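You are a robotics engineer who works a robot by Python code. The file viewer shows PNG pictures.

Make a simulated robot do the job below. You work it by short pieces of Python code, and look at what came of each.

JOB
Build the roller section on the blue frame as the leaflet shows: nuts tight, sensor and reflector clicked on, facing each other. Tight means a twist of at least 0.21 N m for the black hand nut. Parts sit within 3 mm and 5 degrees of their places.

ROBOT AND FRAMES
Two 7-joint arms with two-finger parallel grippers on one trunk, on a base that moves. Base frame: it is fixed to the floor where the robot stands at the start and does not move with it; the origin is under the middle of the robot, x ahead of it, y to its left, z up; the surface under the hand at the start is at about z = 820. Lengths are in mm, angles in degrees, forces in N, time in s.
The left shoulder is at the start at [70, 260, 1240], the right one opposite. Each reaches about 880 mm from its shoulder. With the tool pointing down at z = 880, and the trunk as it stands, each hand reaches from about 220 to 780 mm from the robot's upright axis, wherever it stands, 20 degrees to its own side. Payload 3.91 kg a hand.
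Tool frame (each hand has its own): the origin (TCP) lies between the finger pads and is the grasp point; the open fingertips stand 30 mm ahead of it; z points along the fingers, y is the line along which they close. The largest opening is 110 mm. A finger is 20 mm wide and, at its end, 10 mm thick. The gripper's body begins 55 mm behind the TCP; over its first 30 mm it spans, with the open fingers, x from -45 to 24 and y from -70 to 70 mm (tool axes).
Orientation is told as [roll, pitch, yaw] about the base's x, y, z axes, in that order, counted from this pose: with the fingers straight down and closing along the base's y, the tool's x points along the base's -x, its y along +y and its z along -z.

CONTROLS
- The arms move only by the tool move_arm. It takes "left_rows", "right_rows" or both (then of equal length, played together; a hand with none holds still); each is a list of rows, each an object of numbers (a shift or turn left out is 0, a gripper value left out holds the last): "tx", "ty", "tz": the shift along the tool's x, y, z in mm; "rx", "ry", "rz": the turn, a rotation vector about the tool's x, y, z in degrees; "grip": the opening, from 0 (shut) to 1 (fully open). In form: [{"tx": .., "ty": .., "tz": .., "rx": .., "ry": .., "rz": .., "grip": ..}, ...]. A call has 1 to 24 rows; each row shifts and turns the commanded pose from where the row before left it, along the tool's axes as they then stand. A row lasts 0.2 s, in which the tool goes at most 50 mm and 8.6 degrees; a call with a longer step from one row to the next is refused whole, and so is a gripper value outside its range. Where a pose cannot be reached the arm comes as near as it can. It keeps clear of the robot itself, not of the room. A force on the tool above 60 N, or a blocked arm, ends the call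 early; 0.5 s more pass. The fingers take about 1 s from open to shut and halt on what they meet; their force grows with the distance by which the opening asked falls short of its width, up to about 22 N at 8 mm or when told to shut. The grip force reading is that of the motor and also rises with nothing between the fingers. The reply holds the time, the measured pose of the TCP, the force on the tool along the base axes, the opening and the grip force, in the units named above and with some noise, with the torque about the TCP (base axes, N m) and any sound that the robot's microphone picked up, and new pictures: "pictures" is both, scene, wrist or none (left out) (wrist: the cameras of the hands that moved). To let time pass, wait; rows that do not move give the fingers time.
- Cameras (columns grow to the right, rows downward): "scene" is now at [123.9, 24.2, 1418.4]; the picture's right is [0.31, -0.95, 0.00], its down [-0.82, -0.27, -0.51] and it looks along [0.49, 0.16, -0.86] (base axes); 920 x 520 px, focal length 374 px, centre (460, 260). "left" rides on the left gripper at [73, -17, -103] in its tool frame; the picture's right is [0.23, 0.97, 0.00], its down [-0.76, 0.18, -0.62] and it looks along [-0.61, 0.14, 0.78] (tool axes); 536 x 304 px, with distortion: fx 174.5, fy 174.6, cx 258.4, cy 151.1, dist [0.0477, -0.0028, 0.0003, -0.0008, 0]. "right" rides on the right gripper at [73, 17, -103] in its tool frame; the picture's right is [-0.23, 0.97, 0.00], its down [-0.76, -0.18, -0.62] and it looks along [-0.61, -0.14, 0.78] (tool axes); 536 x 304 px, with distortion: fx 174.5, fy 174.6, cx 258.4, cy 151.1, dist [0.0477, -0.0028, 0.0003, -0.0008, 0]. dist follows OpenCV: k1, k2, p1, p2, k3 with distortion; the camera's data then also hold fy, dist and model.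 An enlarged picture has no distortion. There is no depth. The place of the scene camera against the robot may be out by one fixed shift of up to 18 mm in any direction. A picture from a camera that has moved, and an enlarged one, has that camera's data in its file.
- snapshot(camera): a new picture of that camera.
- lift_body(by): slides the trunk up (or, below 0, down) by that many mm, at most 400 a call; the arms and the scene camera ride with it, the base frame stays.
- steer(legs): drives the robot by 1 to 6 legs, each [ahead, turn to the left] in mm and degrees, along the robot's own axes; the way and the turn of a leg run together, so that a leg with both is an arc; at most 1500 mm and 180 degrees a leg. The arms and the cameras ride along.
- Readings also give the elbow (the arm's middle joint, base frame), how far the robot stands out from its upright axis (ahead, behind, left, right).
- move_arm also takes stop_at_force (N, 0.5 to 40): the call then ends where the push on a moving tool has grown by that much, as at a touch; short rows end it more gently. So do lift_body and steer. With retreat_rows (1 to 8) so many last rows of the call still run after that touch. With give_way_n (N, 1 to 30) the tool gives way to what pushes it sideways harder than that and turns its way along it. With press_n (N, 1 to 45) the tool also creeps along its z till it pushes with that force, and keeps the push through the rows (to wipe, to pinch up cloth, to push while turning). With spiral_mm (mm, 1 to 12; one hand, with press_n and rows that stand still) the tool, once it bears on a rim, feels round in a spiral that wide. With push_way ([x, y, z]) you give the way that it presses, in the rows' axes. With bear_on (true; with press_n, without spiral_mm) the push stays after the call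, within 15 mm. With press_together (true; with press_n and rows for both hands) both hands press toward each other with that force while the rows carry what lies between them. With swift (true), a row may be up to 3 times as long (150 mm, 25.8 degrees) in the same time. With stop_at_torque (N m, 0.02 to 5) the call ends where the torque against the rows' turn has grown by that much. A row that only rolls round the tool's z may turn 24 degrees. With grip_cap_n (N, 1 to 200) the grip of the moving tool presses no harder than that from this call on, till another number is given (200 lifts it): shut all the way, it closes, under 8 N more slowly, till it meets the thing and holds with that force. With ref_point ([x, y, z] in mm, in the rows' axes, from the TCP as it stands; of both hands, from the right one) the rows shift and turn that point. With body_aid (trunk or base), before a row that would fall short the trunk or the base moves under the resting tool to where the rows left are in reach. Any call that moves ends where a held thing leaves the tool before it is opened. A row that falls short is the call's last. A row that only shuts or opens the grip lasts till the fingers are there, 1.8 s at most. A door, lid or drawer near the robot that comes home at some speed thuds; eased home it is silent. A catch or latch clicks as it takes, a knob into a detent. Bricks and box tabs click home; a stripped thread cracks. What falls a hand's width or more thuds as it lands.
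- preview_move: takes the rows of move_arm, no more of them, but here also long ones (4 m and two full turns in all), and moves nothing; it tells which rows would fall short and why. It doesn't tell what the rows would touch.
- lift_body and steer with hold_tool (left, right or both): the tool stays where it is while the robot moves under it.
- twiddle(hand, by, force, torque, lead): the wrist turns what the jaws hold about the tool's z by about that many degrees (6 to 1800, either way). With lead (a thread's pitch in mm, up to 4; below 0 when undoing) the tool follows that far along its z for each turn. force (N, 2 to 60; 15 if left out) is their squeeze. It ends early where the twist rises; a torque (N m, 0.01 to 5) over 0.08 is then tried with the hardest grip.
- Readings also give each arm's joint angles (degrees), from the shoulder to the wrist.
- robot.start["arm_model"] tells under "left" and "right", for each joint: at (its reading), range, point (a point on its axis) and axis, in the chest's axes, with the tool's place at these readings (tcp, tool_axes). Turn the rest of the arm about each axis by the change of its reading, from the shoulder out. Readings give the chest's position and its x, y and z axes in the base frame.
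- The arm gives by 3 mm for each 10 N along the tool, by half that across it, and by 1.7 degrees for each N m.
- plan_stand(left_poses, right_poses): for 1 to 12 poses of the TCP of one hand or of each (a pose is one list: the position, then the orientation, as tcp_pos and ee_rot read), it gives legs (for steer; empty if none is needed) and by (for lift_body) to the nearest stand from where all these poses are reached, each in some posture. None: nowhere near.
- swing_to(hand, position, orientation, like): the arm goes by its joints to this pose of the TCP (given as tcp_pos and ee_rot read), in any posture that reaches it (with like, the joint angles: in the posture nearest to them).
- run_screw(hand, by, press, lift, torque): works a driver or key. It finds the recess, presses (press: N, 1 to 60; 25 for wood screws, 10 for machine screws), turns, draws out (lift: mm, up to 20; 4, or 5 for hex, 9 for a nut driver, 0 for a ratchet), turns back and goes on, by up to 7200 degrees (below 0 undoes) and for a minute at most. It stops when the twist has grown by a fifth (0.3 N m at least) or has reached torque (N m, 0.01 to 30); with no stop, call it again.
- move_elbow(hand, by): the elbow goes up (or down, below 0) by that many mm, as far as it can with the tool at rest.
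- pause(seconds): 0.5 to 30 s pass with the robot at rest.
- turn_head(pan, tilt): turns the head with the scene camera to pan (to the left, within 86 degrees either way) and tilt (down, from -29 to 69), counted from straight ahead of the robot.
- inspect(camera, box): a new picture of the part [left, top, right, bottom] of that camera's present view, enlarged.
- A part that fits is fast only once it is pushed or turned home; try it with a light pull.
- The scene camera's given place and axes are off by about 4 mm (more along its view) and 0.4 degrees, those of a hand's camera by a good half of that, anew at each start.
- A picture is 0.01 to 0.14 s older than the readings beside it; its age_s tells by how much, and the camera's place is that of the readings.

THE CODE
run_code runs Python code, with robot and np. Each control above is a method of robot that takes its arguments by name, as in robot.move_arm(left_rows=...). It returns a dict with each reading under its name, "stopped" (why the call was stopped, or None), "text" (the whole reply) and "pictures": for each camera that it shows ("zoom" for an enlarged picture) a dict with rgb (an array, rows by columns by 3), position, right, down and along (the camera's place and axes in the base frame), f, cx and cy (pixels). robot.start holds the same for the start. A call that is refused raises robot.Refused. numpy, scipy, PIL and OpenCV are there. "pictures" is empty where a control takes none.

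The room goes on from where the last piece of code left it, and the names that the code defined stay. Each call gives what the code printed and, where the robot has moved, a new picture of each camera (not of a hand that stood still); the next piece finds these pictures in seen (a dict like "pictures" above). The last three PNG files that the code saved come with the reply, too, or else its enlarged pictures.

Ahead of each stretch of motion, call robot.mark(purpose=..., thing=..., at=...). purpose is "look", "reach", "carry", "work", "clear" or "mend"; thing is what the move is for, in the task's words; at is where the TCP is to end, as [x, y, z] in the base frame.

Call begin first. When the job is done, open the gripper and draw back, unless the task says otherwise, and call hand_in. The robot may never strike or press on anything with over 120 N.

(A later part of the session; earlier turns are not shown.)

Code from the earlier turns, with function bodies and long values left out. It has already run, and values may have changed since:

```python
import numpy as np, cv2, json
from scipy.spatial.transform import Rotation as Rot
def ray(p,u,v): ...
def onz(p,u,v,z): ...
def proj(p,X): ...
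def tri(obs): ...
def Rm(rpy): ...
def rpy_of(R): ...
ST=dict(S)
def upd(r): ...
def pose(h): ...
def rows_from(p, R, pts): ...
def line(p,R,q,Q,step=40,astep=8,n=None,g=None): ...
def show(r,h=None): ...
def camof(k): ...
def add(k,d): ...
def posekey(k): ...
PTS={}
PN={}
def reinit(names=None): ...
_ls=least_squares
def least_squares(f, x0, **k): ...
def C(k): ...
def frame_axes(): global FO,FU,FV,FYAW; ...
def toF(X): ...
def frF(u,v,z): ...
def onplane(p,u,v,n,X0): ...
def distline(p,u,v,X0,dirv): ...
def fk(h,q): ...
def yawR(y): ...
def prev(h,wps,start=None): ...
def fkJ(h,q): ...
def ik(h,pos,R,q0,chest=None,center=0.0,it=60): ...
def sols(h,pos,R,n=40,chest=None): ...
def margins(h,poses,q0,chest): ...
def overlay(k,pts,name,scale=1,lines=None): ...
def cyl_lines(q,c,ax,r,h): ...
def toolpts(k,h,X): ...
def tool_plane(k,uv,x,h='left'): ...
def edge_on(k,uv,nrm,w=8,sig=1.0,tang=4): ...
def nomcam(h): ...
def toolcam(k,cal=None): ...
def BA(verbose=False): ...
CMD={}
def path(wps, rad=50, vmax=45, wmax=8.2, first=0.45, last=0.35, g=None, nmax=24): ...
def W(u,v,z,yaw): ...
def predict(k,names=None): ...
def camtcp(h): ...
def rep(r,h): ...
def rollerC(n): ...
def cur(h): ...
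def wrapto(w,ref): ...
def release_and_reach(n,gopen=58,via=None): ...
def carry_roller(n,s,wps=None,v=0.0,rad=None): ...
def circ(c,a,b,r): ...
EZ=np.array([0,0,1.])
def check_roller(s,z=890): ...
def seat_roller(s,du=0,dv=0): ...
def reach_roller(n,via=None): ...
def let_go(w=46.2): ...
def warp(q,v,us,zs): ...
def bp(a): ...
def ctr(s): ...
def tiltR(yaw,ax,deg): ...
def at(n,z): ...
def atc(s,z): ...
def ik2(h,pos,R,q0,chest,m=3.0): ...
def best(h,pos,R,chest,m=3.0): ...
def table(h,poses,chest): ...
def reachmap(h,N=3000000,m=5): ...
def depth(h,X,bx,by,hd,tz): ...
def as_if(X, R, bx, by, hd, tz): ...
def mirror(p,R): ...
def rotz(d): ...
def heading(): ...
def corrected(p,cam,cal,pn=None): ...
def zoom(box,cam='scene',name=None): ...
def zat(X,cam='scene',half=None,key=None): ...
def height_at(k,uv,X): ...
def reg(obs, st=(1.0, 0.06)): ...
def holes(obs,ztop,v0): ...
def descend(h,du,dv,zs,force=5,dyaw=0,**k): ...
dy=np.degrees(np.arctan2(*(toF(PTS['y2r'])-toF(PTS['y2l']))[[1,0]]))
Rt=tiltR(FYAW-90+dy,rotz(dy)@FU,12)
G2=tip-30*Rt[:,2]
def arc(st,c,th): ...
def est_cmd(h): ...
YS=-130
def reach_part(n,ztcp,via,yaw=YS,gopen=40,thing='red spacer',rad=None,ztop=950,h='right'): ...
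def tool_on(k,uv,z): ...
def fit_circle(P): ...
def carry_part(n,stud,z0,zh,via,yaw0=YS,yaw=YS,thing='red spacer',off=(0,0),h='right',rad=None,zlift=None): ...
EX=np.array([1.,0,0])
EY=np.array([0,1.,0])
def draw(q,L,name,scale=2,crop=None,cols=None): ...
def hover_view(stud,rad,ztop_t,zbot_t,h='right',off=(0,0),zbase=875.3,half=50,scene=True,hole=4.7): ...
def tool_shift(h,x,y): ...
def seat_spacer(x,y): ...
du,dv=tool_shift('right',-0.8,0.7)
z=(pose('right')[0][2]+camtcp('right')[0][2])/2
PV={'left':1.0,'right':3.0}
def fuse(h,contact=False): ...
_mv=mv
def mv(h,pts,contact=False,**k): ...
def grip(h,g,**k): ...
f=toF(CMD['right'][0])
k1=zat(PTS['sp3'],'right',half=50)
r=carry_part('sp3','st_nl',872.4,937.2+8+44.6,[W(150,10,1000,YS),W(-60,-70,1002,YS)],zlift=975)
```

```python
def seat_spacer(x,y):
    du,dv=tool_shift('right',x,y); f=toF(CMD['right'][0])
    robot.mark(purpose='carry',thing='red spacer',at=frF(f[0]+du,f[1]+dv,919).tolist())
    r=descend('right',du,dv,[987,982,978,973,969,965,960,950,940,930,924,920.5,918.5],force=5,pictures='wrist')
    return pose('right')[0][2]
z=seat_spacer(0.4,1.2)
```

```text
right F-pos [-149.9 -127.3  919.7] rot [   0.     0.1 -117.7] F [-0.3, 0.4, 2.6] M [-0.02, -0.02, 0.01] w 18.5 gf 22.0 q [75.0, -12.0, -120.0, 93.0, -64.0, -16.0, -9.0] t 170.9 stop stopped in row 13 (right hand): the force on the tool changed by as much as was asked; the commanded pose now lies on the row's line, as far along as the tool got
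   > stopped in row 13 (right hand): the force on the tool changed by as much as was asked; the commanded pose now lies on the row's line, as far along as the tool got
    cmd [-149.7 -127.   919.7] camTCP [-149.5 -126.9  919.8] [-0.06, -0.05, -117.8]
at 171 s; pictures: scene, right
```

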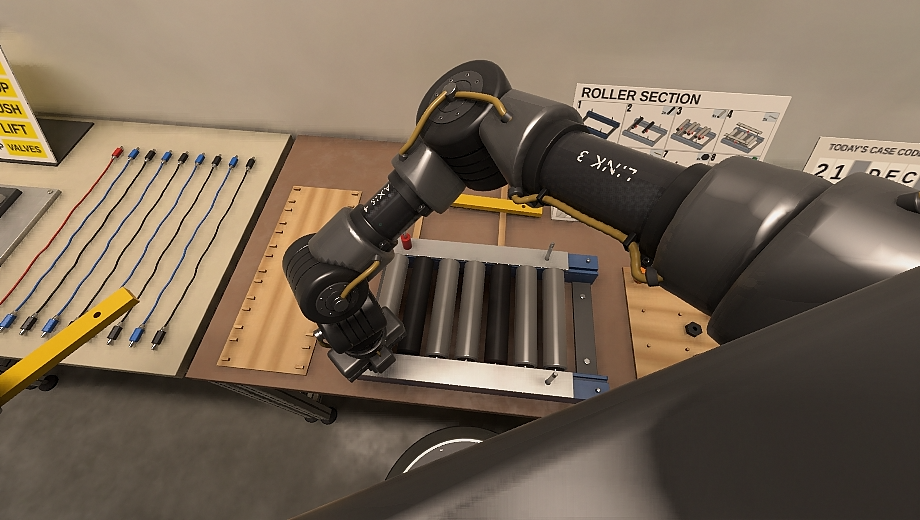

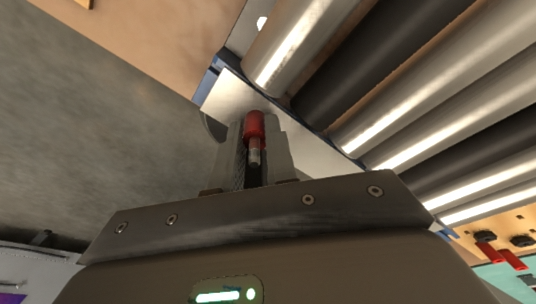

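```python
robot.mark(purpose='clear',thing='red spacer',at=frF(-150,-128,990).tolist())
r=grip('right',30/110); fuse('right')
b0=np.array(ST['chest position']); b0[2]=0; h0=heading(); s2=arc((b0[0],b0[1],h0),30,-6); print(s2)
after=at('sp2',985)+np.array([30,40,0]); before=b0+rotz(h0+6)@(after-[s2[0],s2[1],0]); print(before)
w0=cur('right'); f=toF(w0[:3])
pts=path([w0,W(f[0],f[1],992,YS),list(before)+[FYAW-180+h0+6]],rad=[22],first=0.35,last=0.4)
pts=[(p,R,40/110 if i>2 else None) for i,(p,R,_) in enumerate(pts)]
robot.mark(purpose='reach',thing='red spacer',at=after.tolist())
r=mv('right',pts); rep(r,'right')
r=upd(robot.steer(legs=[[30.7,-6-h0]])); print(r['stopped'],r['robot x, y, heading'],r['chest position'],r['left_width'])
r=upd(robot.turn_head(pan=20,tilt=60)); CMD['left']=None; CMD['right']=None; fuse('left'); fuse('right'); rep(r,'right'); rep(r,'left')
```

```text
(np.float64(-0.05907653640176491), np.float64(4.558397772381086), -6)
[528.8  34.3 985. ]
right F-pos [118.1 135.1 985.4] rot [  -0.3    0.  -123.4] F [-0.4, -0.1, -1.0] M [0.0, -0.03, 0.0] w 40.4 gf 0.0 q [89.0, 41.0, -123.0, 105.0, -57.0, -9.0, -46.0] t 174.6 stop None
    cmd [118.2 134.4 985.1] camTCP [118.8 135.1 985.1] [-0.22, -0.04, -123.61]
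None [2.8, 3.8, -6.4] [1.0, 4.7, 1401.4] 30.7
right F-pos [478.1 -46.3 983.9] rot [  -0.1    0.  -167.9] F [-0.5, 0.7, 0.6] M [-0.01, -0.02, 0.01] w 40.4 gf 0.0 q [89.0, 41.0, -123.0, 105.0, -57.0, -9.0, -46.0] t 178.8 stop None
    cmd [478.5 -45.8 984.7] camTCP [478.9 -45.2 985.5] [-0.16, -0.05, -168.15]
left F-pos [-321.6  156.5 1086.2] rot [ 12.1   0.  -64. ] F [1.0, -1.0, -0.5] M [0.04, 0.02, -0.01] w 30.7 gf 22.7 q [106.0, 76.0, -122.0, 118.0, -70.0, -16.0, 71.0] t 178.8 stop None
    cmd [-322.5  156.4 1086.3] camTCP [-323.3  156.4 1086.5] [12.0, -0.08, -63.97]
at 179 s; pictures: scene, right, left
```

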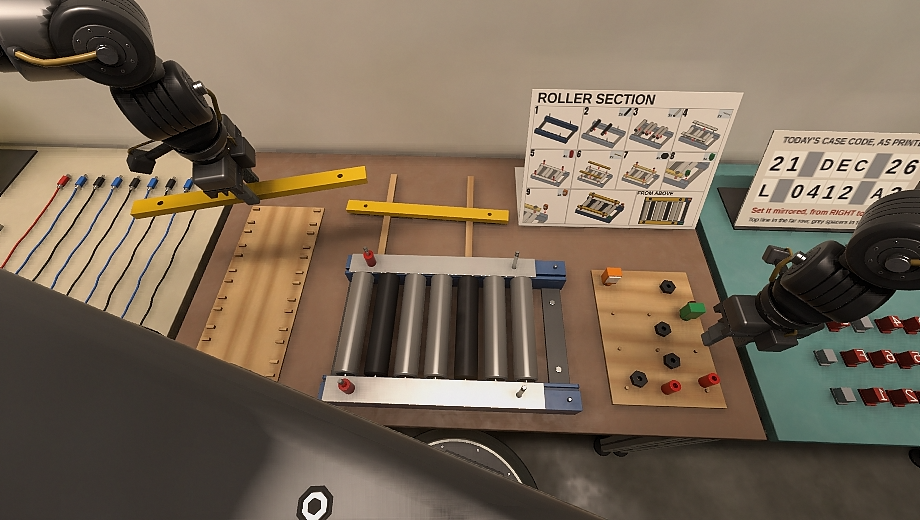

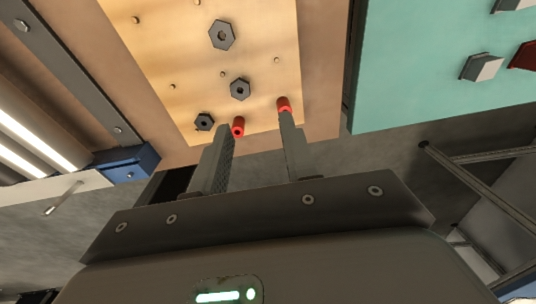

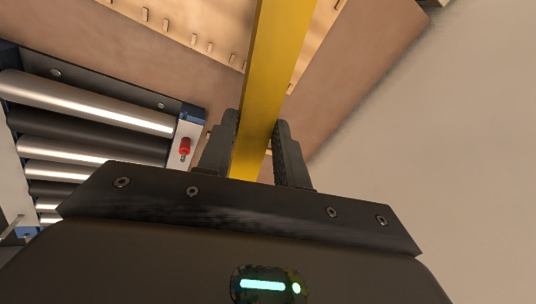

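```python
ka=zat(frF(440,-40,845),'right',half=75); predict(ka)
kb=zat(frF(200,-100,870),'right',half=70); predict(kb)
kc=zat(frF(420,25,845),'right',half=60); predict(kc)
```

```text
r65 nutA 177.8 279.9
r65 nutB 308.0 160.8
r65 pg2 68.2 152.4
r65 pg3 245.7 105.6
r65 pg4 439.5 55.5
r65 pg5 469.4 239.3
r65 sp2 471.3 238.5
r66 b_nor 497.8 136.6
r66 bolt_nr 335.3 29.2
r66 c_nir 406.7 157.1
r66 c_nor 452.0 207.2
r66 peg_n 375.3 205.7
r67 nutC 401.6 153.1
r67 pg6 22.6 93.4
r67 pg7 292.9 4.5
r67 sp3 83.5 132.5
at 179 s; pictures: 441_zoom.png, 443_zoom.png, 445_zoom.png
```

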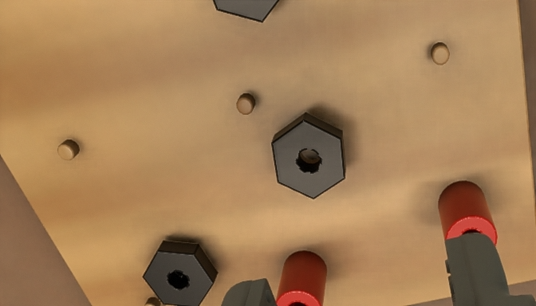

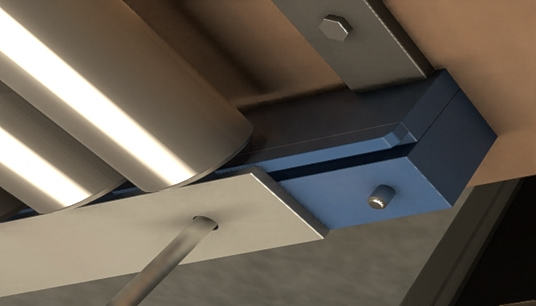

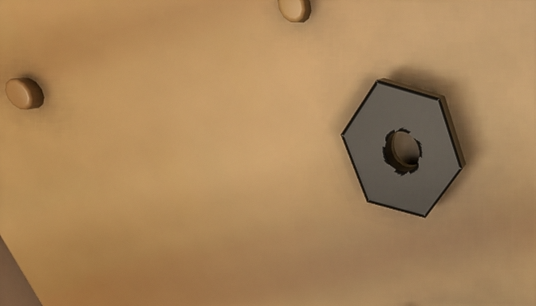

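```python
kd=zat(frF(430,-50,845),half=80); predict(kd)
ke=zat(frF(430,85,860),half=77); predict(ke)
kf=zat(frF(190,-110,890),half=77); predict(kf)
```

```text
s68 nutA 339.2 362.8
s68 nutB 529.2 258.4
s68 nutC 477.8 76.3
s68 pg1 267.5 415.6
s68 pg2 226.2 192.0
s68 pg3 444.8 198.7
s68 pg4 663.4 206.2
s68 pg5 728.7 431.6
s68 sp1 543.4 402.9
s68 sp2 766.3 361.9
s69 bd_fl 116.4 118.2
s69 bd_fr 680.2 134.0
s69 nutC 550.4 468.3
s69 nutD 578.4 214.8
s69 pg6 248.7 375.3
s69 pg7 465.7 382.1
s69 sp3 363.6 377.5
s69 sp4 453.9 227.7
s69 g1_d 218.5 13.1
s70 b_nor 652.1 446.4
s70 bolt_nr 555.1 175.0
s70 c_nir 682.9 306.5
s70 c_nor 697.3 422.0
s70 peg_n 621.9 355.0
s70 st_nr 348.6 283.5
at 179 s; pictures: 447_zoom.png, 449_zoom.png, 451_zoom.png
```

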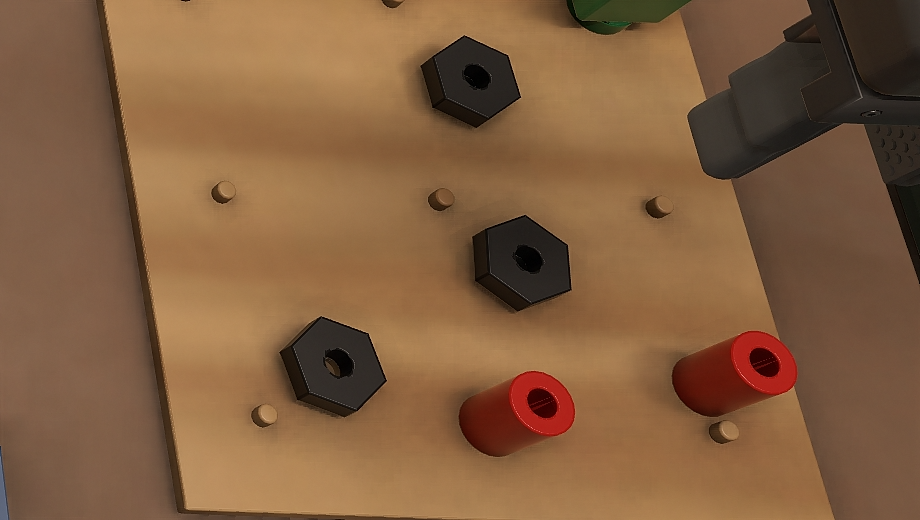

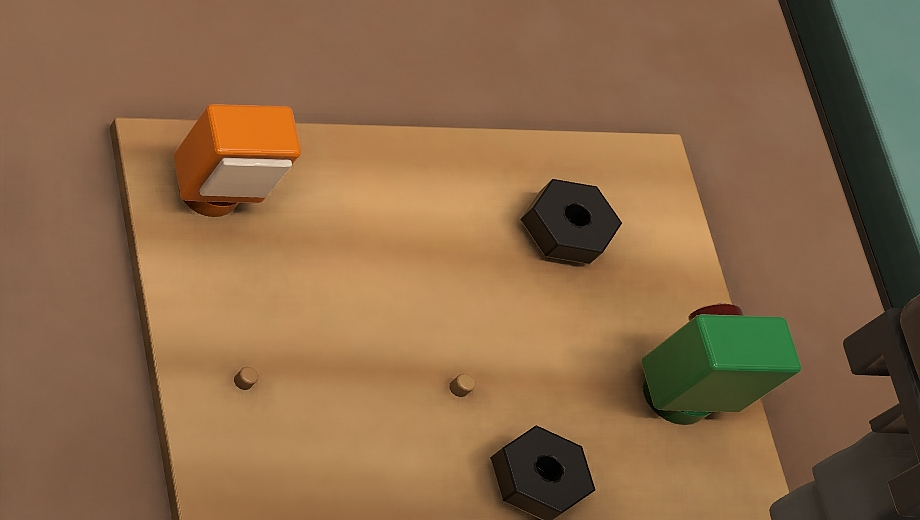

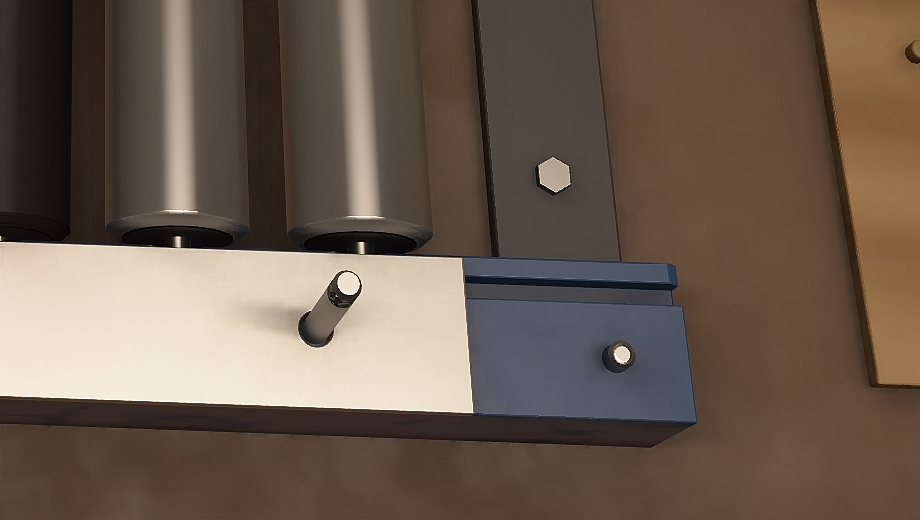

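```python
add(ka,dict(nutA=(178.5,280),nutB=(309,160),pg2=(66.5,150.5),pg3=(244.5,104.5),pg4=(440,54.5)))
add(kb,dict(b_nor=(498,136),bolt_nr=(335,28.5),c_nir=(407,157),c_nor=(452,207),peg_n=(376,204)))
add(kc,dict(nutC=(402,150.5),pg6=(20,93)))
add(kd,dict(nutA=(339,362.5),nutB=(528.5,258.5),nutC=(477,76.5),pg1=(267,415),pg2=(226,191),pg3=(444.5,198.5),pg4=(663,206),pg5=(728.5,431.5),sp1=(543,403),sp2=(765.5,362)))
add(ke,dict(bd_fl=(116,118),bd_fr=(680,134),nutC=(550,468),nutD=(578,214.5),pg6=(248.5,375.5),pg7=(465.5,382.5)))
add(kf,dict(bolt_nr=(554.5,175),c_nir=(683,306),c_nor=(696,422),b_nor=(651,446),peg_n=(622,355),st_nr=(349,283.5)))
BA(); print({k[0]:np.round(v,2).tolist() for k,v in PN.items() if k in(posekey(ka),posekey(kd))})
HEX={'nutA':(kd,[(322,316),(371,332),(386,380),(355,410),(305,394),(291,347)]),'nutB':(kd,[(526,215),(569,244),(572,288),(530,303),(488,273),(487,229)]),
     'nutC':(ke,[(537,426),(582,445),(595,489),(562,512),(516,492),(504,449)]),'nutD':(ke,[(553,179),(597,185),(622,222),(602,252),(558,245),(534,208)])}
NUT={}
for n,(k_,l) in HEX.items():
    P=np.array([toF(onz(C(k_),*uv,PTS[n][2])) for uv in l])[:,:2]; c_=P.mean(0); d=P-c_
    a=np.degrees(np.angle(np.sum(np.exp(6j*np.arctan2(d[:,1],d[:,0])))))/6
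    NUT[n]=(c_,a); print(n,c_,toF(PTS[n]),'corner r',np.linalg.norm(d,axis=1),'corner angle',round(a,1))
print('board top',PTS['bd_fl'][2])
for nm,l in dict(sensor=[(696,316),(785,317),(801,371),(712,370)],refl=[(210,104),(292,106),(301,157),(216,154)]).items():
    for z in(870,875,880,885):
        P=np.array([toF(onz(C(ke),*uv,z)) for uv in l])[:,:2]; print(nm,z,P.mean(0),P[1]-P[0],P[0]-P[3])
print([toF(PTS['pg%d'%i]) for i in range(1,8)])
```

```text
cost 62.5 n 295 rr 21.9
{'scene': [-3.27, -0.48, 4.36, 0.11, -0.2, -0.23], 'left': [2.66, -0.83, 0.36, 0.01, 0.12, -0.33], 'right': [2.29, -3.76, -0.5, 0.01, 0.07, 0.14], 'shift': [7.16, -3.84, -12.72]}
FO [373.1 121.2   0. ] 12.189143353770483 sd [0.5 0.5 1. ] ztop 870.3494127406854 820.6852345096273
{'right': [-0.14, -0.16, -0.35, -0.02, 0.02, -0.02], 'scene': [-0.02, -0.01, 0.03, -0.0, 0.0, 0.0]}
nutA [383.1 -84.9] [383.3 -84.9 842.3] corner r [15.3 16.6 15.3 15.1 16.6 15.3] corner angle -20.2
nutB [454.3 -48. ] [454.4 -48.  842.3] corner r [15.2 15.8 15.3 15.4 15.8 15.1] corner angle 19.8
nutC [452.2  16.1] [452.5  16.2 842.2] corner r [15.2 15.8 15.2 15.1 15.7 15.1] corner angle -26.6
nutD [485.  112.3] [485.2 112.4 842.3] corner r [15.3 15.9 15.4 15.3 15.7 15.1] corner angle -9.2
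board top 828.391243519951
sensor 870 [513.6  52. ] [29.8  0.7] [-0.  19.4]
sensor 875 [510.3  49.8] [29.6  0.7] [-0.  19.3]
sensor 880 [507.   47.5] [29.4  0.7] [-0.  19.2]
sensor 885 [503.6  45.3] [29.1  0.6] [-0. 19.]
refl 870 [362.9 127.7] [28.9  0.2] [ 1.2 20.1]
refl 875 [360.6 124.9] [28.7  0.2] [ 1.1 19.9]
refl 880 [358.4 122.2] [28.5  0.2] [ 1.1 19.8]
refl 885 [356.1 119.4] [28.3  0.2] [ 1.1 19.6]
[array([ 360.4, -100.5,  832.9]), array([360.4, -25.4, 832.9]), array([435.5, -25.3, 832.9]), array([510.5, -25.4, 832.9]), array([ 510.8, -100.4,  832.9]), array([360.4,  50.2, 833. ]), array([435.7,  50.4, 832.9])]
at 179 s; pictures: none, as the robot has not moved
```

```python
YS=-180
f=toF(PTS['sp2']); w0=wrapto(cur('right'),FYAW+YS)
pts=path([w0,W(f[0],f[1],925,YS),W(f[0],f[1],872.8,YS)],rad=[30],vmax=38,first=0.45,last=0.2)
robot.mark(purpose='reach',thing='red spacer',at=pts[-1][0].tolist())
r=mv('right',pts,pictures='wrist'); rep(r,'right')
def part_view(n,rad,ztop_t,h='right'):
    k=zat(PTS[n],h,half=50); q=toolcam(k); p,R=CMD[h]
    draw(q,[circ([0,0,ztop_t],EX,EY,rad)],'o1.png',2); return k
k1=part_view('sp2',10,8.5)
```

```text
right F-pos [509.6 -85.2 873.4] rot [  -0.1   -0.1 -167.9] F [0.2, -0.6, -0.6] M [0.0, 0.02, 0.0] w 40.4 gf 0.0 q [73.0, 43.0, -123.0, 93.0, -46.0, -14.0, -60.0] t 180.3 stop None
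    cmd [510.  -85.1 872.8] camTCP [509.9 -85.4 872.1] [-0.15, -0.0, -168.05]
at 180 s; pictures: scene, right, o1.png
```

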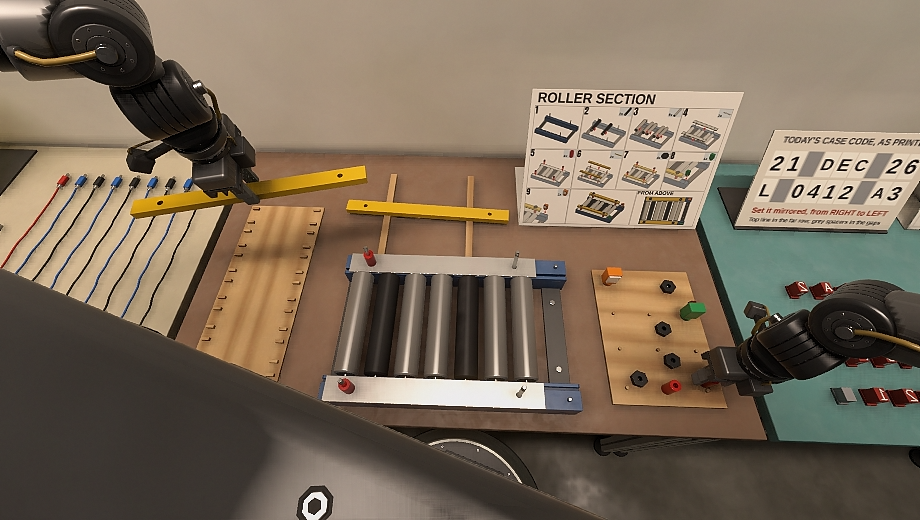

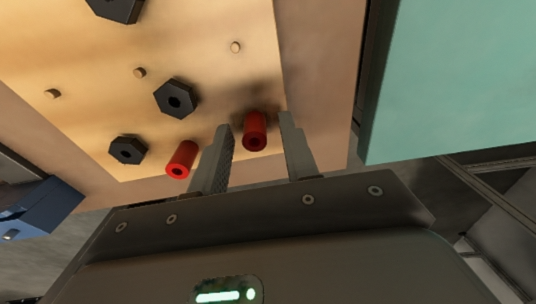

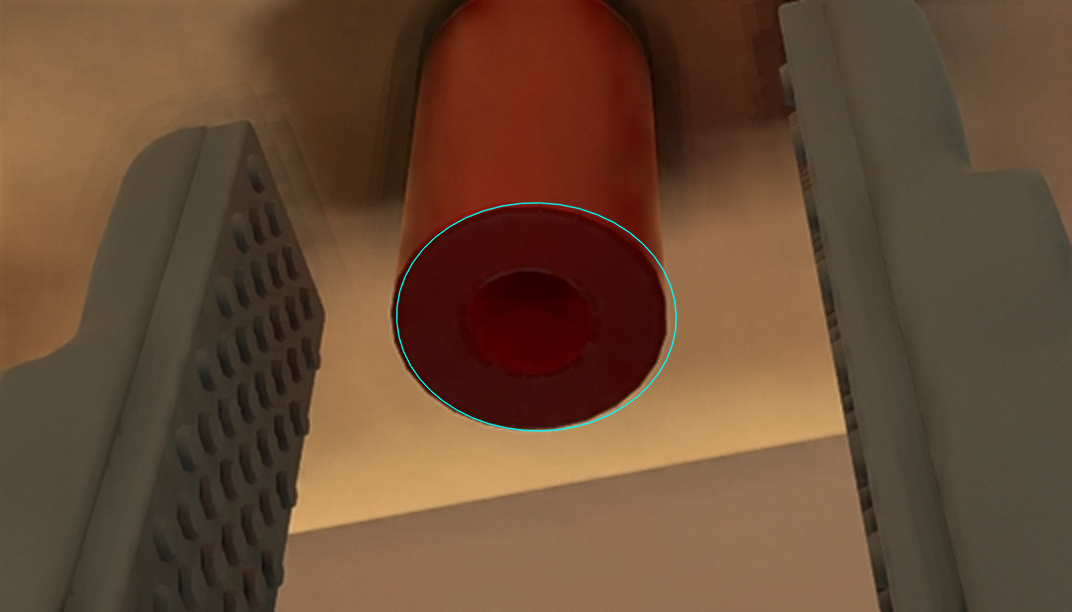

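```python
r=carry_part('sp2','st_fr',872.8,937.2+8+44.6,[],yaw0=YS,yaw=YS,zlift=990)
k=hover_view('st_fr',10,8.5,43.1,off=(0,0),half=60)
```

```text
grip 18.9 [-0.8, 1.1, 0.5] [-0.01, 0.03, -0.02]
right F-pos [149.4 129.  988.5] rot [  -0.1   -0.1 -167.9] F [-0.5, -0.1, -0.7] M [0.01, -0.02, 0.01] w 18.9 gf 22.4 q [82.0, -14.0, -113.0, 57.0, -68.0, 5.0, -34.0] t 184.6 stop None
    cmd [150.  128.3 989.4] camTCP [149.9 129.2 988.5] [-0.03, -0.2, -168.06]
stud in tool (by command) [-0.4  0.2 52.1]
px(2x) per mm x,y at stud base [[-1.7 -7. ]] [[ 7.  -1.6]] at part top [[-2.8 -9.3]]
at 185 s; pictures: scene, right, o1.png
```

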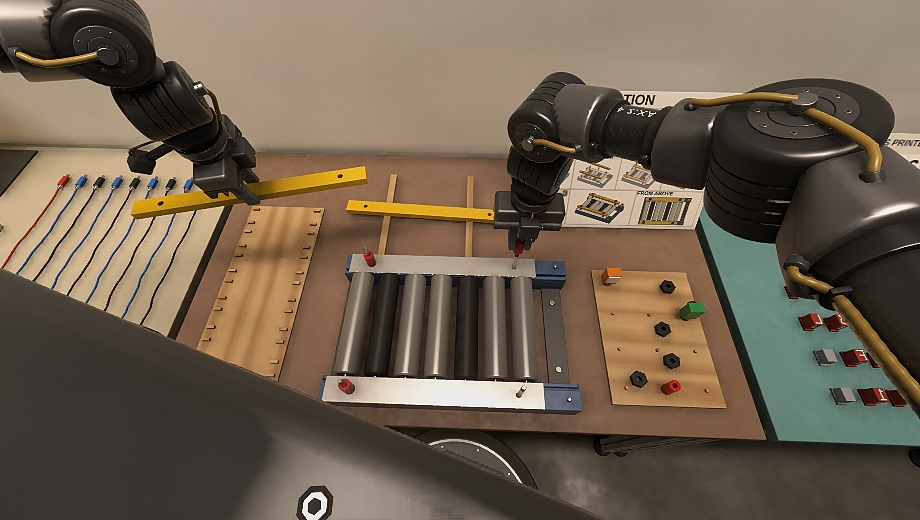

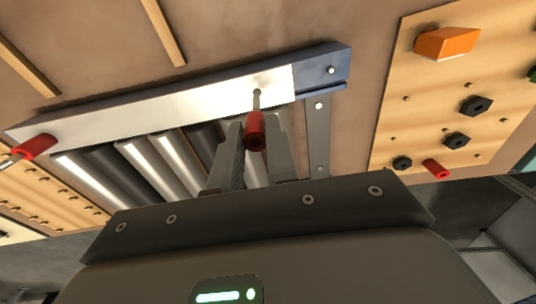

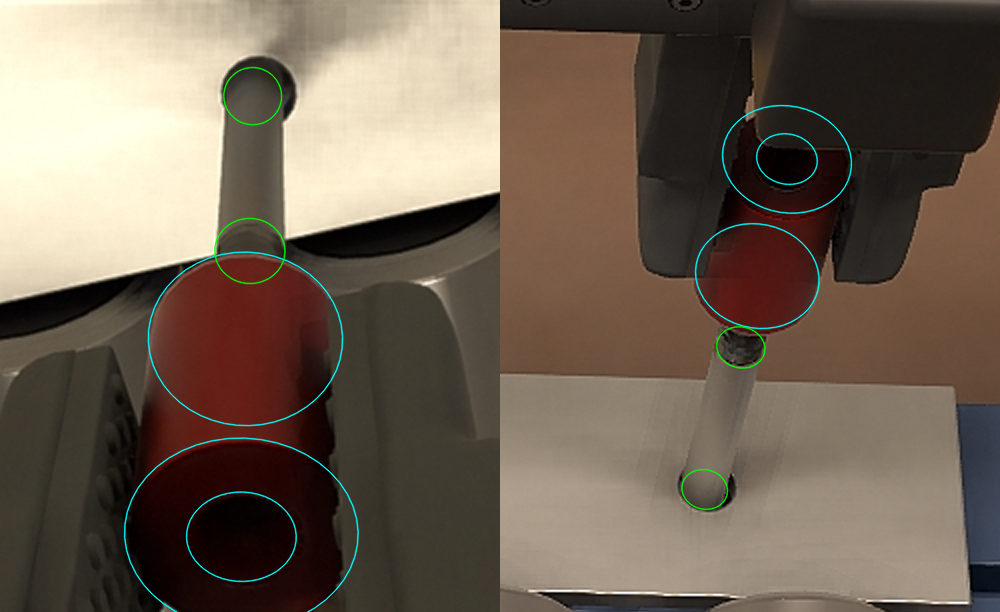

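```python
z=seat_spacer(-0.4,0.6)
if z<922.5:
    robot.mark(purpose='clear',thing='red spacer',at=frF(150,128,980).tolist())
    r=grip('right',30/110); fuse('right'); f=toF(CMD['right'][0])
    r=reach_part('sp1',872.8,[W(f[0],f[1],988,YS)],yaw=YS,ztop=950,rad=[20,45])
    k1=part_view('sp1',10,8.5)
```

```text
right F-pos [150.1 127.4 919. ] rot [  -0.1    0.  -167.9] F [0.0, 0.4, 0.3] M [-0.01, -0.01, 0.0] w 18.9 gf 21.4 q [74.0, -18.0, -119.0, 45.0, -62.0, 6.0, -40.0] t 188.3 stop None
    cmd [150.6 128.1 918.8] camTCP [150.8 129.6 920.3] [-0.07, -0.02, -168.07]
right F-pos [ 436.3 -101.3  873.2] rot [   0.     0.  -167.9] F [0.0, -0.2, -0.8] M [0.02, -0.01, 0.04] w 40.0 gf 0.1 q [71.0, 38.0, -122.0, 102.0, -49.0, -23.0, -48.0] t 192.9 stop None
    cmd [ 436.  -100.2  872.9] camTCP [ 437.4 -100.   873.5] [-0.01, -0.05, -168.08]
at 193 s; pictures: scene, right, o1.png
```

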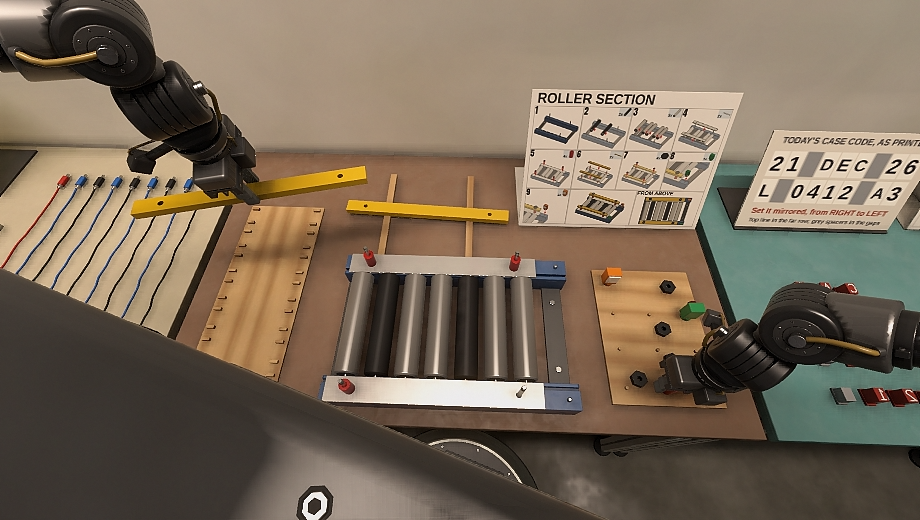

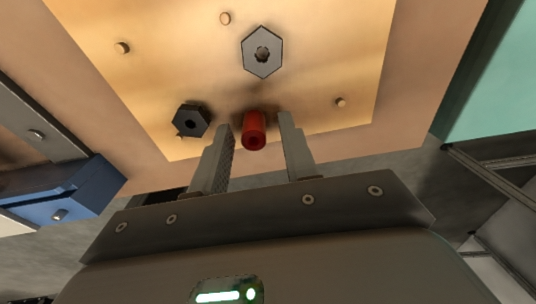

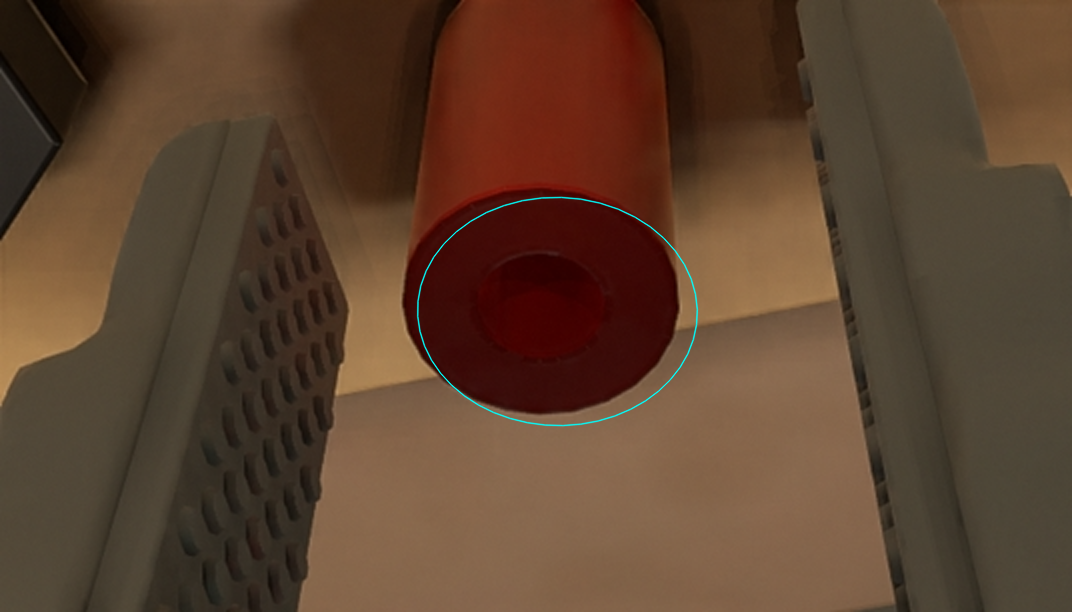

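```python
r=carry_part('sp1','st_nr',872.9,937.2+8+44.6,[],yaw0=YS,yaw=YS,zlift=1000,off=(1.0,0))
k=hover_view('st_nr',10,8.8,43.4,off=(1.0,0),half=60)
```

```text
grip 19.2 [0.5, -0.5, -0.1] [0.01, 0.01, -0.01]
right F-pos [ 148.5 -129.4  989.8] rot [   0.     0.  -167.9] F [-0.1, 0.5, -0.2] M [0.0, 0.0, -0.03] w 19.2 gf 22.1 q [82.0, -8.0, -119.0, 122.0, -70.0, -21.0, 20.0] t 196.5 stop None
    cmd [ 150.  -129.2  989.8] camTCP [ 149.1 -129.8  990.1] [-0.07, 0.02, -168.08]
stud in tool (by command) [ 1.1  0.2 52.6]
px(2x) per mm x,y at stud base [[-1.7 -7. ]] [[ 7.  -1.6]] at part top [[-2.8 -9.3]]
at 197 s; pictures: scene, right, o1.png
```

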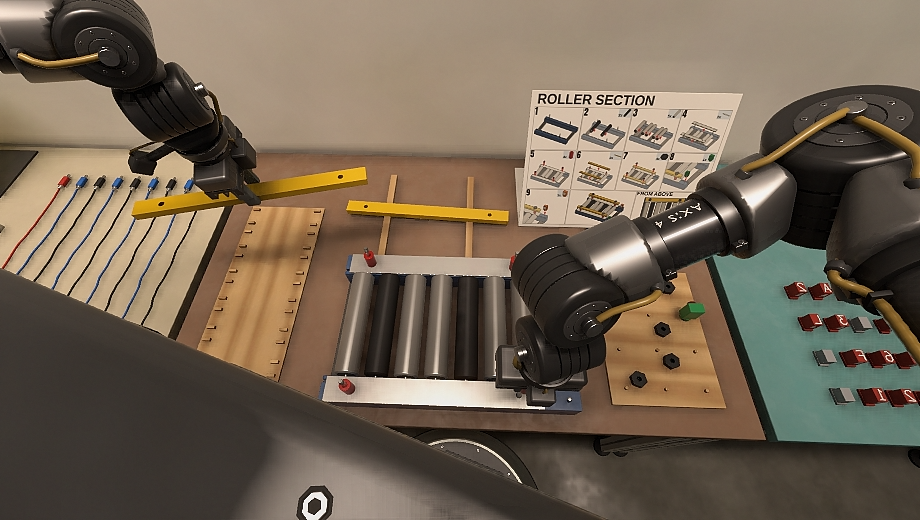

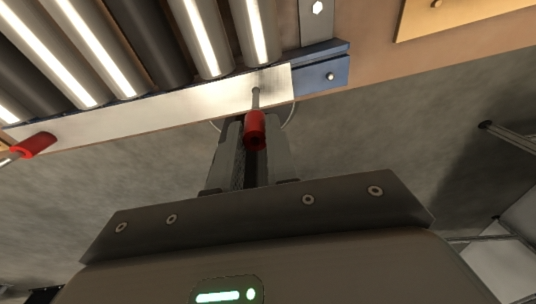

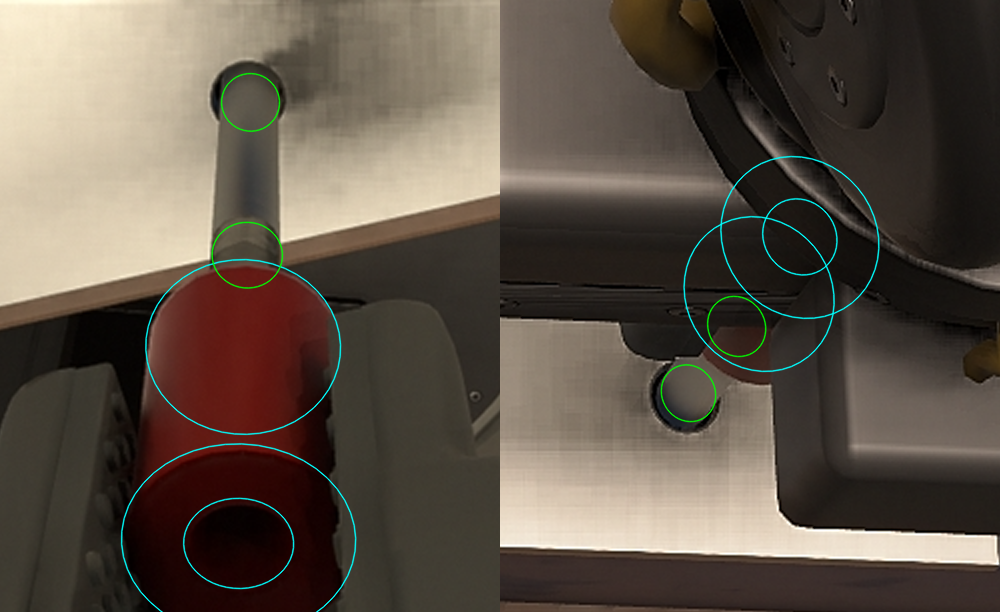

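```python
z=seat_spacer(1.0,0.2)
if z<922.5:
    robot.mark(purpose='clear',thing='red spacer',at=frF(150,-128,980).tolist())
    r=grip('right',30/110); fuse('right'); f=toF(CMD['right'][0])
    YN=-180+NUT['nutA'][1]+30
    r=reach_part('nutA',828.4+2.2+30,[W(f[0],f[1],988,YS)],yaw=YN,ztop=940,rad=[20,45],gopen=40,thing='black hand nut')
    k1=zat(PTS['nutA'],'right',half=50)
    hexp=lambda c,r,a0,z:np.array([[c[0]+r*np.cos(np.radians(a0+60*i)),c[1]+r*np.sin(np.radians(a0+60*i)),z] for i in range(7)])
    draw(toolcam(k1),[hexp((0,0),15.5,0,CMD['right'][0][2]-842.3)],'o1.png',2)
```

```text
right F-pos [ 150.7 -129.8  920.5] rot [   0.     0.  -167.9] F [-0.5, 1.8, 1.7] M [0.03, 0.05, 0.0] w 19.2 gf 22.3 q [73.0, -6.0, -124.0, 111.0, -65.0, -27.0, 8.0] t 200.2 stop None
    cmd [ 150.2 -128.3  918.8] camTCP [ 150.  -128.2  919.9] [0.04, -0.06, -168.1]
right F-pos [382.8 -84.1 864.6] rot [  -0.2   -0.1 -157.9] F [0.6, -0.9, 9.5] M [0.14, 0.16, -0.05] w 39.7 gf 0.1 q [72.0, 29.0, -125.0, 100.0, -49.0, -23.0, -50.0] t 203.3 stop None
    cmd [383.3 -84.9 860.6] camTCP [383.3 -84.1 865.1] [-0.26, -0.18, -158.01]
at 203 s; pictures: scene, right, o1.png
```

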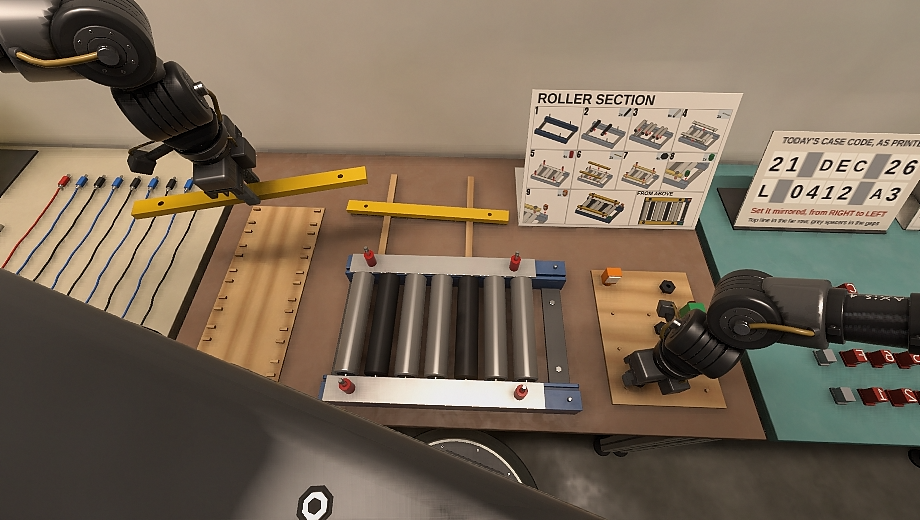

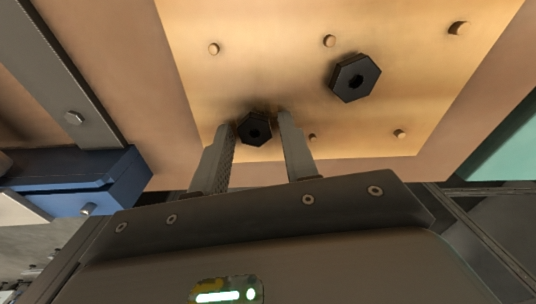

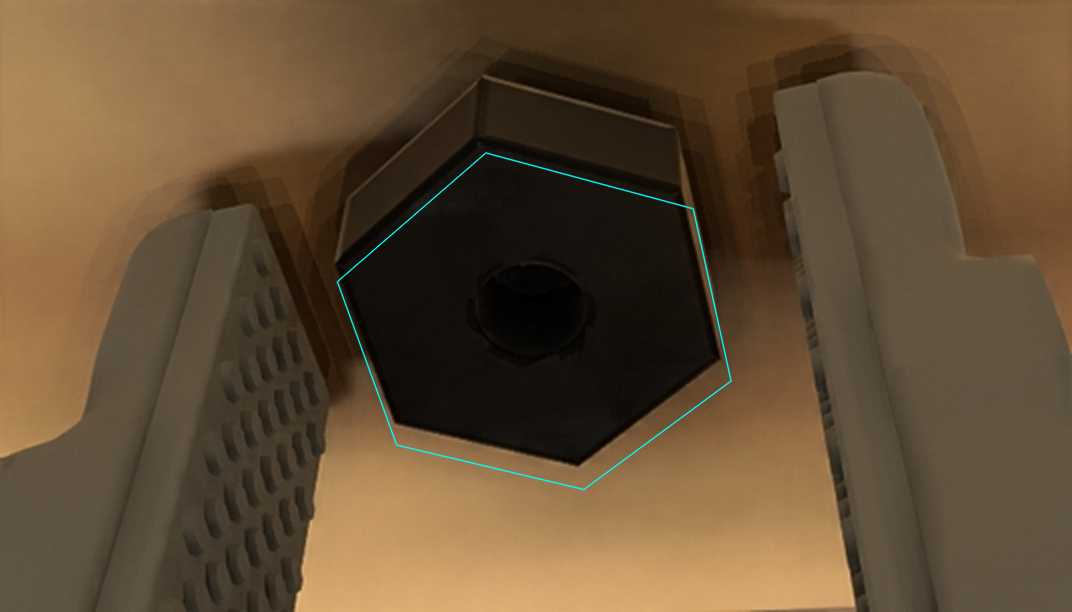

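```python
f=toF(CMD['right'][0])
robot.mark(purpose='mend',thing='black hand nut',at=frF(f[0],f[1],865.8).tolist())
r=mv('right',[(frF(f[0],f[1],865.8),CMD['right'][1],None)]); rep(r,'right')
p,R=CMD['left']
k1=zat(p+R@[150,0,24],half=55); k2=zat(p+R@[-150,0,24],half=55); k3=zat(p+R@[0,0,24],'left',half=70)
print(rpy_of(R),est_cmd('left')[0],p)
```

```text
right F-pos [384.2 -84.3 866.1] rot [  -0.1   -0.1 -157.9] F [-0.8, 0.6, -0.3] M [-0.03, 0.02, -0.02] w 39.9 gf 0.1 q [72.0, 29.0, -125.0, 101.0, -49.0, -23.0, -50.0] t 203.9 stop None
    cmd [383.4 -84.8 865.8] camTCP [384.8 -84.4 865.4] [-0.13, -0.21, -157.96]
[ 12.1  -0.  -64. ] [ 457.4  469.4 1086.8] [ 457.7  469.7 1086.3]
at 204 s; pictures: scene, 510_zoom.png, 512_zoom.png, 514_zoom.png
```

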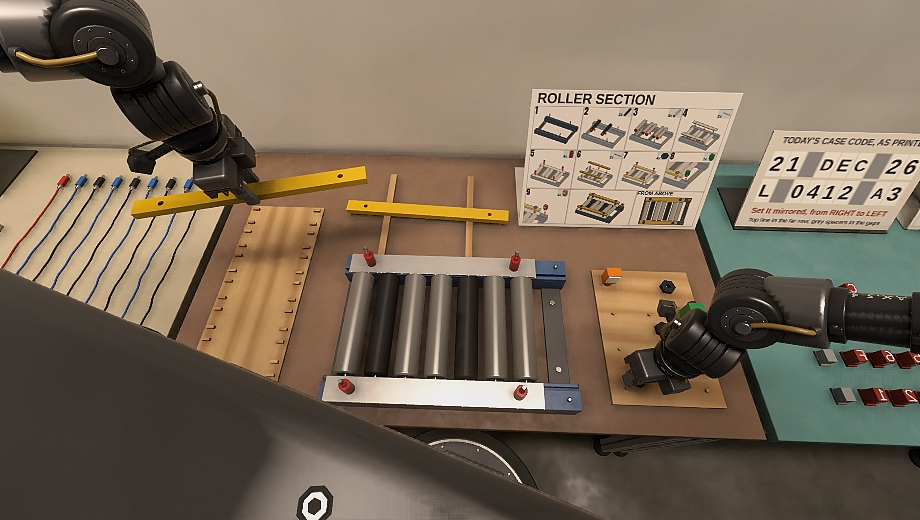

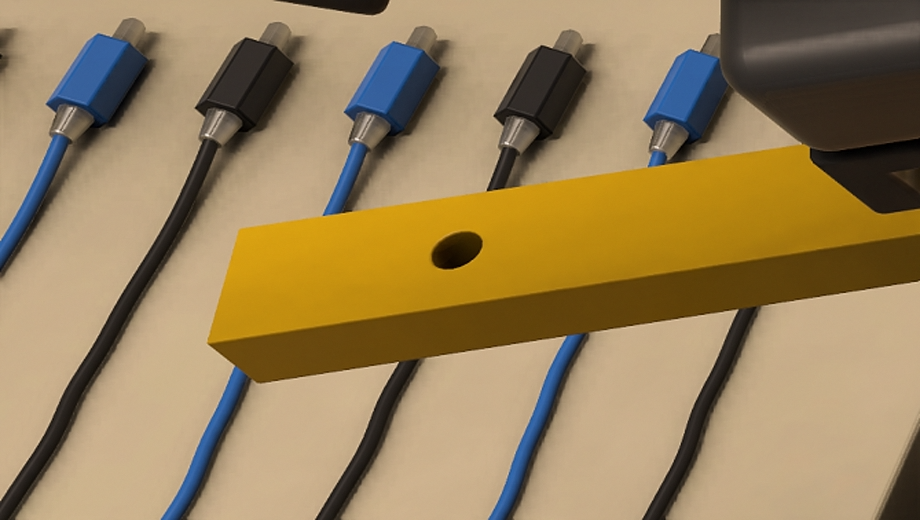

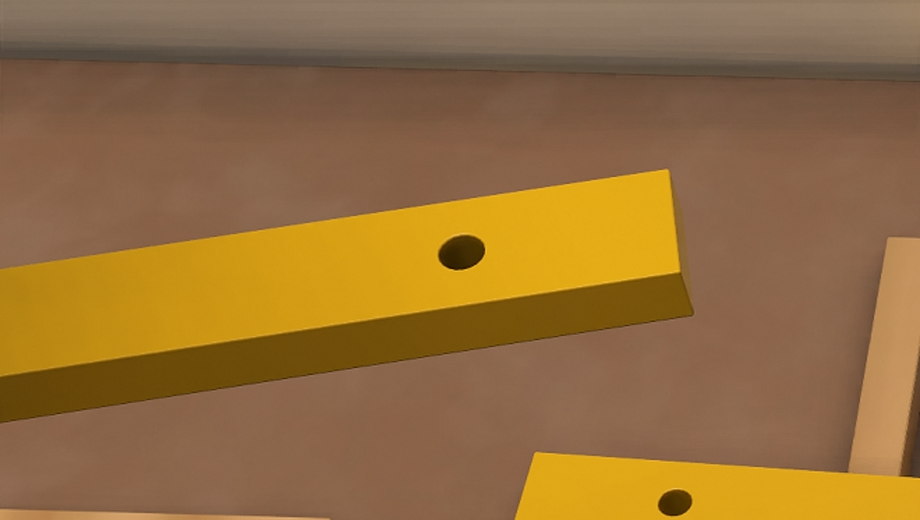

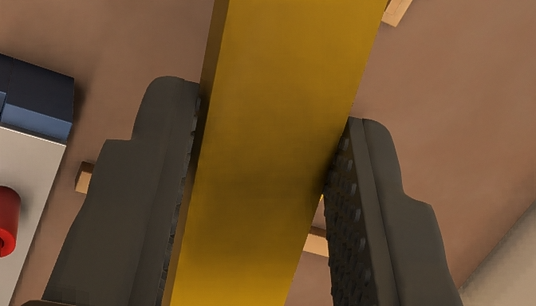

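```python
RMOD=dict(tnl=(-195.1,-15,0),tfl=(-195.1,15,0),bnl=(-195.1,-15,-14),hl=(-150.1,0,0),tfr=(195.1,15,0),tnr=(195.1,-15,0),bnr=(195.1,-15,-14),hr=(150.1,0,0))
def fit_rail(obs,c0,R0_,sd=(2,5)):
    def f(x):
        Rr=Rot.from_rotvec(np.radians(x[3:])).as_matrix()@R0_
        return np.concatenate([proj(C(k),c0+x[:3]+Rr@np.array(RMOD[n]))[0]-[u,v] for k,n,u,v in obs]+[x[:3]/sd[0],x[3:]/sd[1]])
    s=_ls(f,np.zeros(6)); print('fit',s.x,'res',np.abs(s.fun[:-6]).max(),'sd',np.sqrt(np.diag(np.linalg.inv(s.jac.T@s.jac))))
    return c0+s.x[:3],Rot.from_rotvec(np.radians(s.x[3:])).as_matrix()@R0_
# expected from the pick
Rr0=np.stack([rotz(dy)@FU,rotz(dy)@FV,EZ],1); c_in=Rt.T@(ctr('y2')-G2); R_in=Rt.T@Rr0; print('at pick',c_in)
p,R=CMD['left']
c_,Rr=fit_rail([(k1,'tnl',208,344),(k1,'tfl',240,229),(k1,'bnl',259,383),(k1,'hl',456.5,250),(k2,'tfr',669,170),(k2,'tnr',680,272),(k2,'bnr',694,315),(k2,'hr',461.5,252)],p+R@c_in,R@R_in)
print('now in tool',R.T@(c_-p),'rail axes z',Rr[:,2]*100,'rel turn',Rot.from_matrix(R_in.T@R.T@Rr).as_rotvec(degrees=True))
```

```text
at pick [-0.3  2.8 23.7]
fit [-1.2 -0.5  0.4  0.3 -0.1  0. ] res 1.8157976263446471 sd [0.6 0.6 0.8 0.2 0.4 0.2]
now in tool [-0.2  1.6 23.1] rail axes z [ -0.3  -0.5 100. ] rel turn [0.2 0.2 0. ]
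at 204 s; pictures: none, as the robot has not moved
```

```python
c_in=np.array([-0.25,2.2,23.4]); RF=np.stack([FU,FV,EZ],1)
Rtg=RF@R_in.T; et=rpy_of(Rtg)
def railpose(v,zbot): return frF(0,v,zbot+14)-Rtg@c_in
p,R=CMD['left']; e0=rpy_of(R)
pts=path([list(p)+[e0[2],e0[0],e0[1]],list(railpose(128.1,975))+[et[2],et[0],et[1]],list(railpose(128.1,944))+[et[2],et[0],et[1]]],rad=[28],vmax=40,first=0.3,last=0.2)
robot.mark(purpose='carry',thing='yellow rail',at=pts[-1][0].tolist())
r=mv('left',pts,pictures='both'); rep(r,'left')
k1=zat(frF(-150,128,945)); k2=zat(frF(180,128,930))
```

```text
left F-pos [  0.8 119.4 980.5] rot [ 12.   -0.2 -78.2] F [-0.3, 0.0, -1.0] M [0.01, 0.0, 0.01] w 30.7 gf 22.0 q [85.0, 23.0, -119.0, 109.0, -64.0, -25.0, 102.0] t 206.8 stop None
    cmd [  0.  120.5 980.9] camTCP [ -0.2 120.3 982.1] [11.86, -0.18, -78.18]
at 207 s; pictures: scene, left, 522_zoom.png, 524_zoom.png
```

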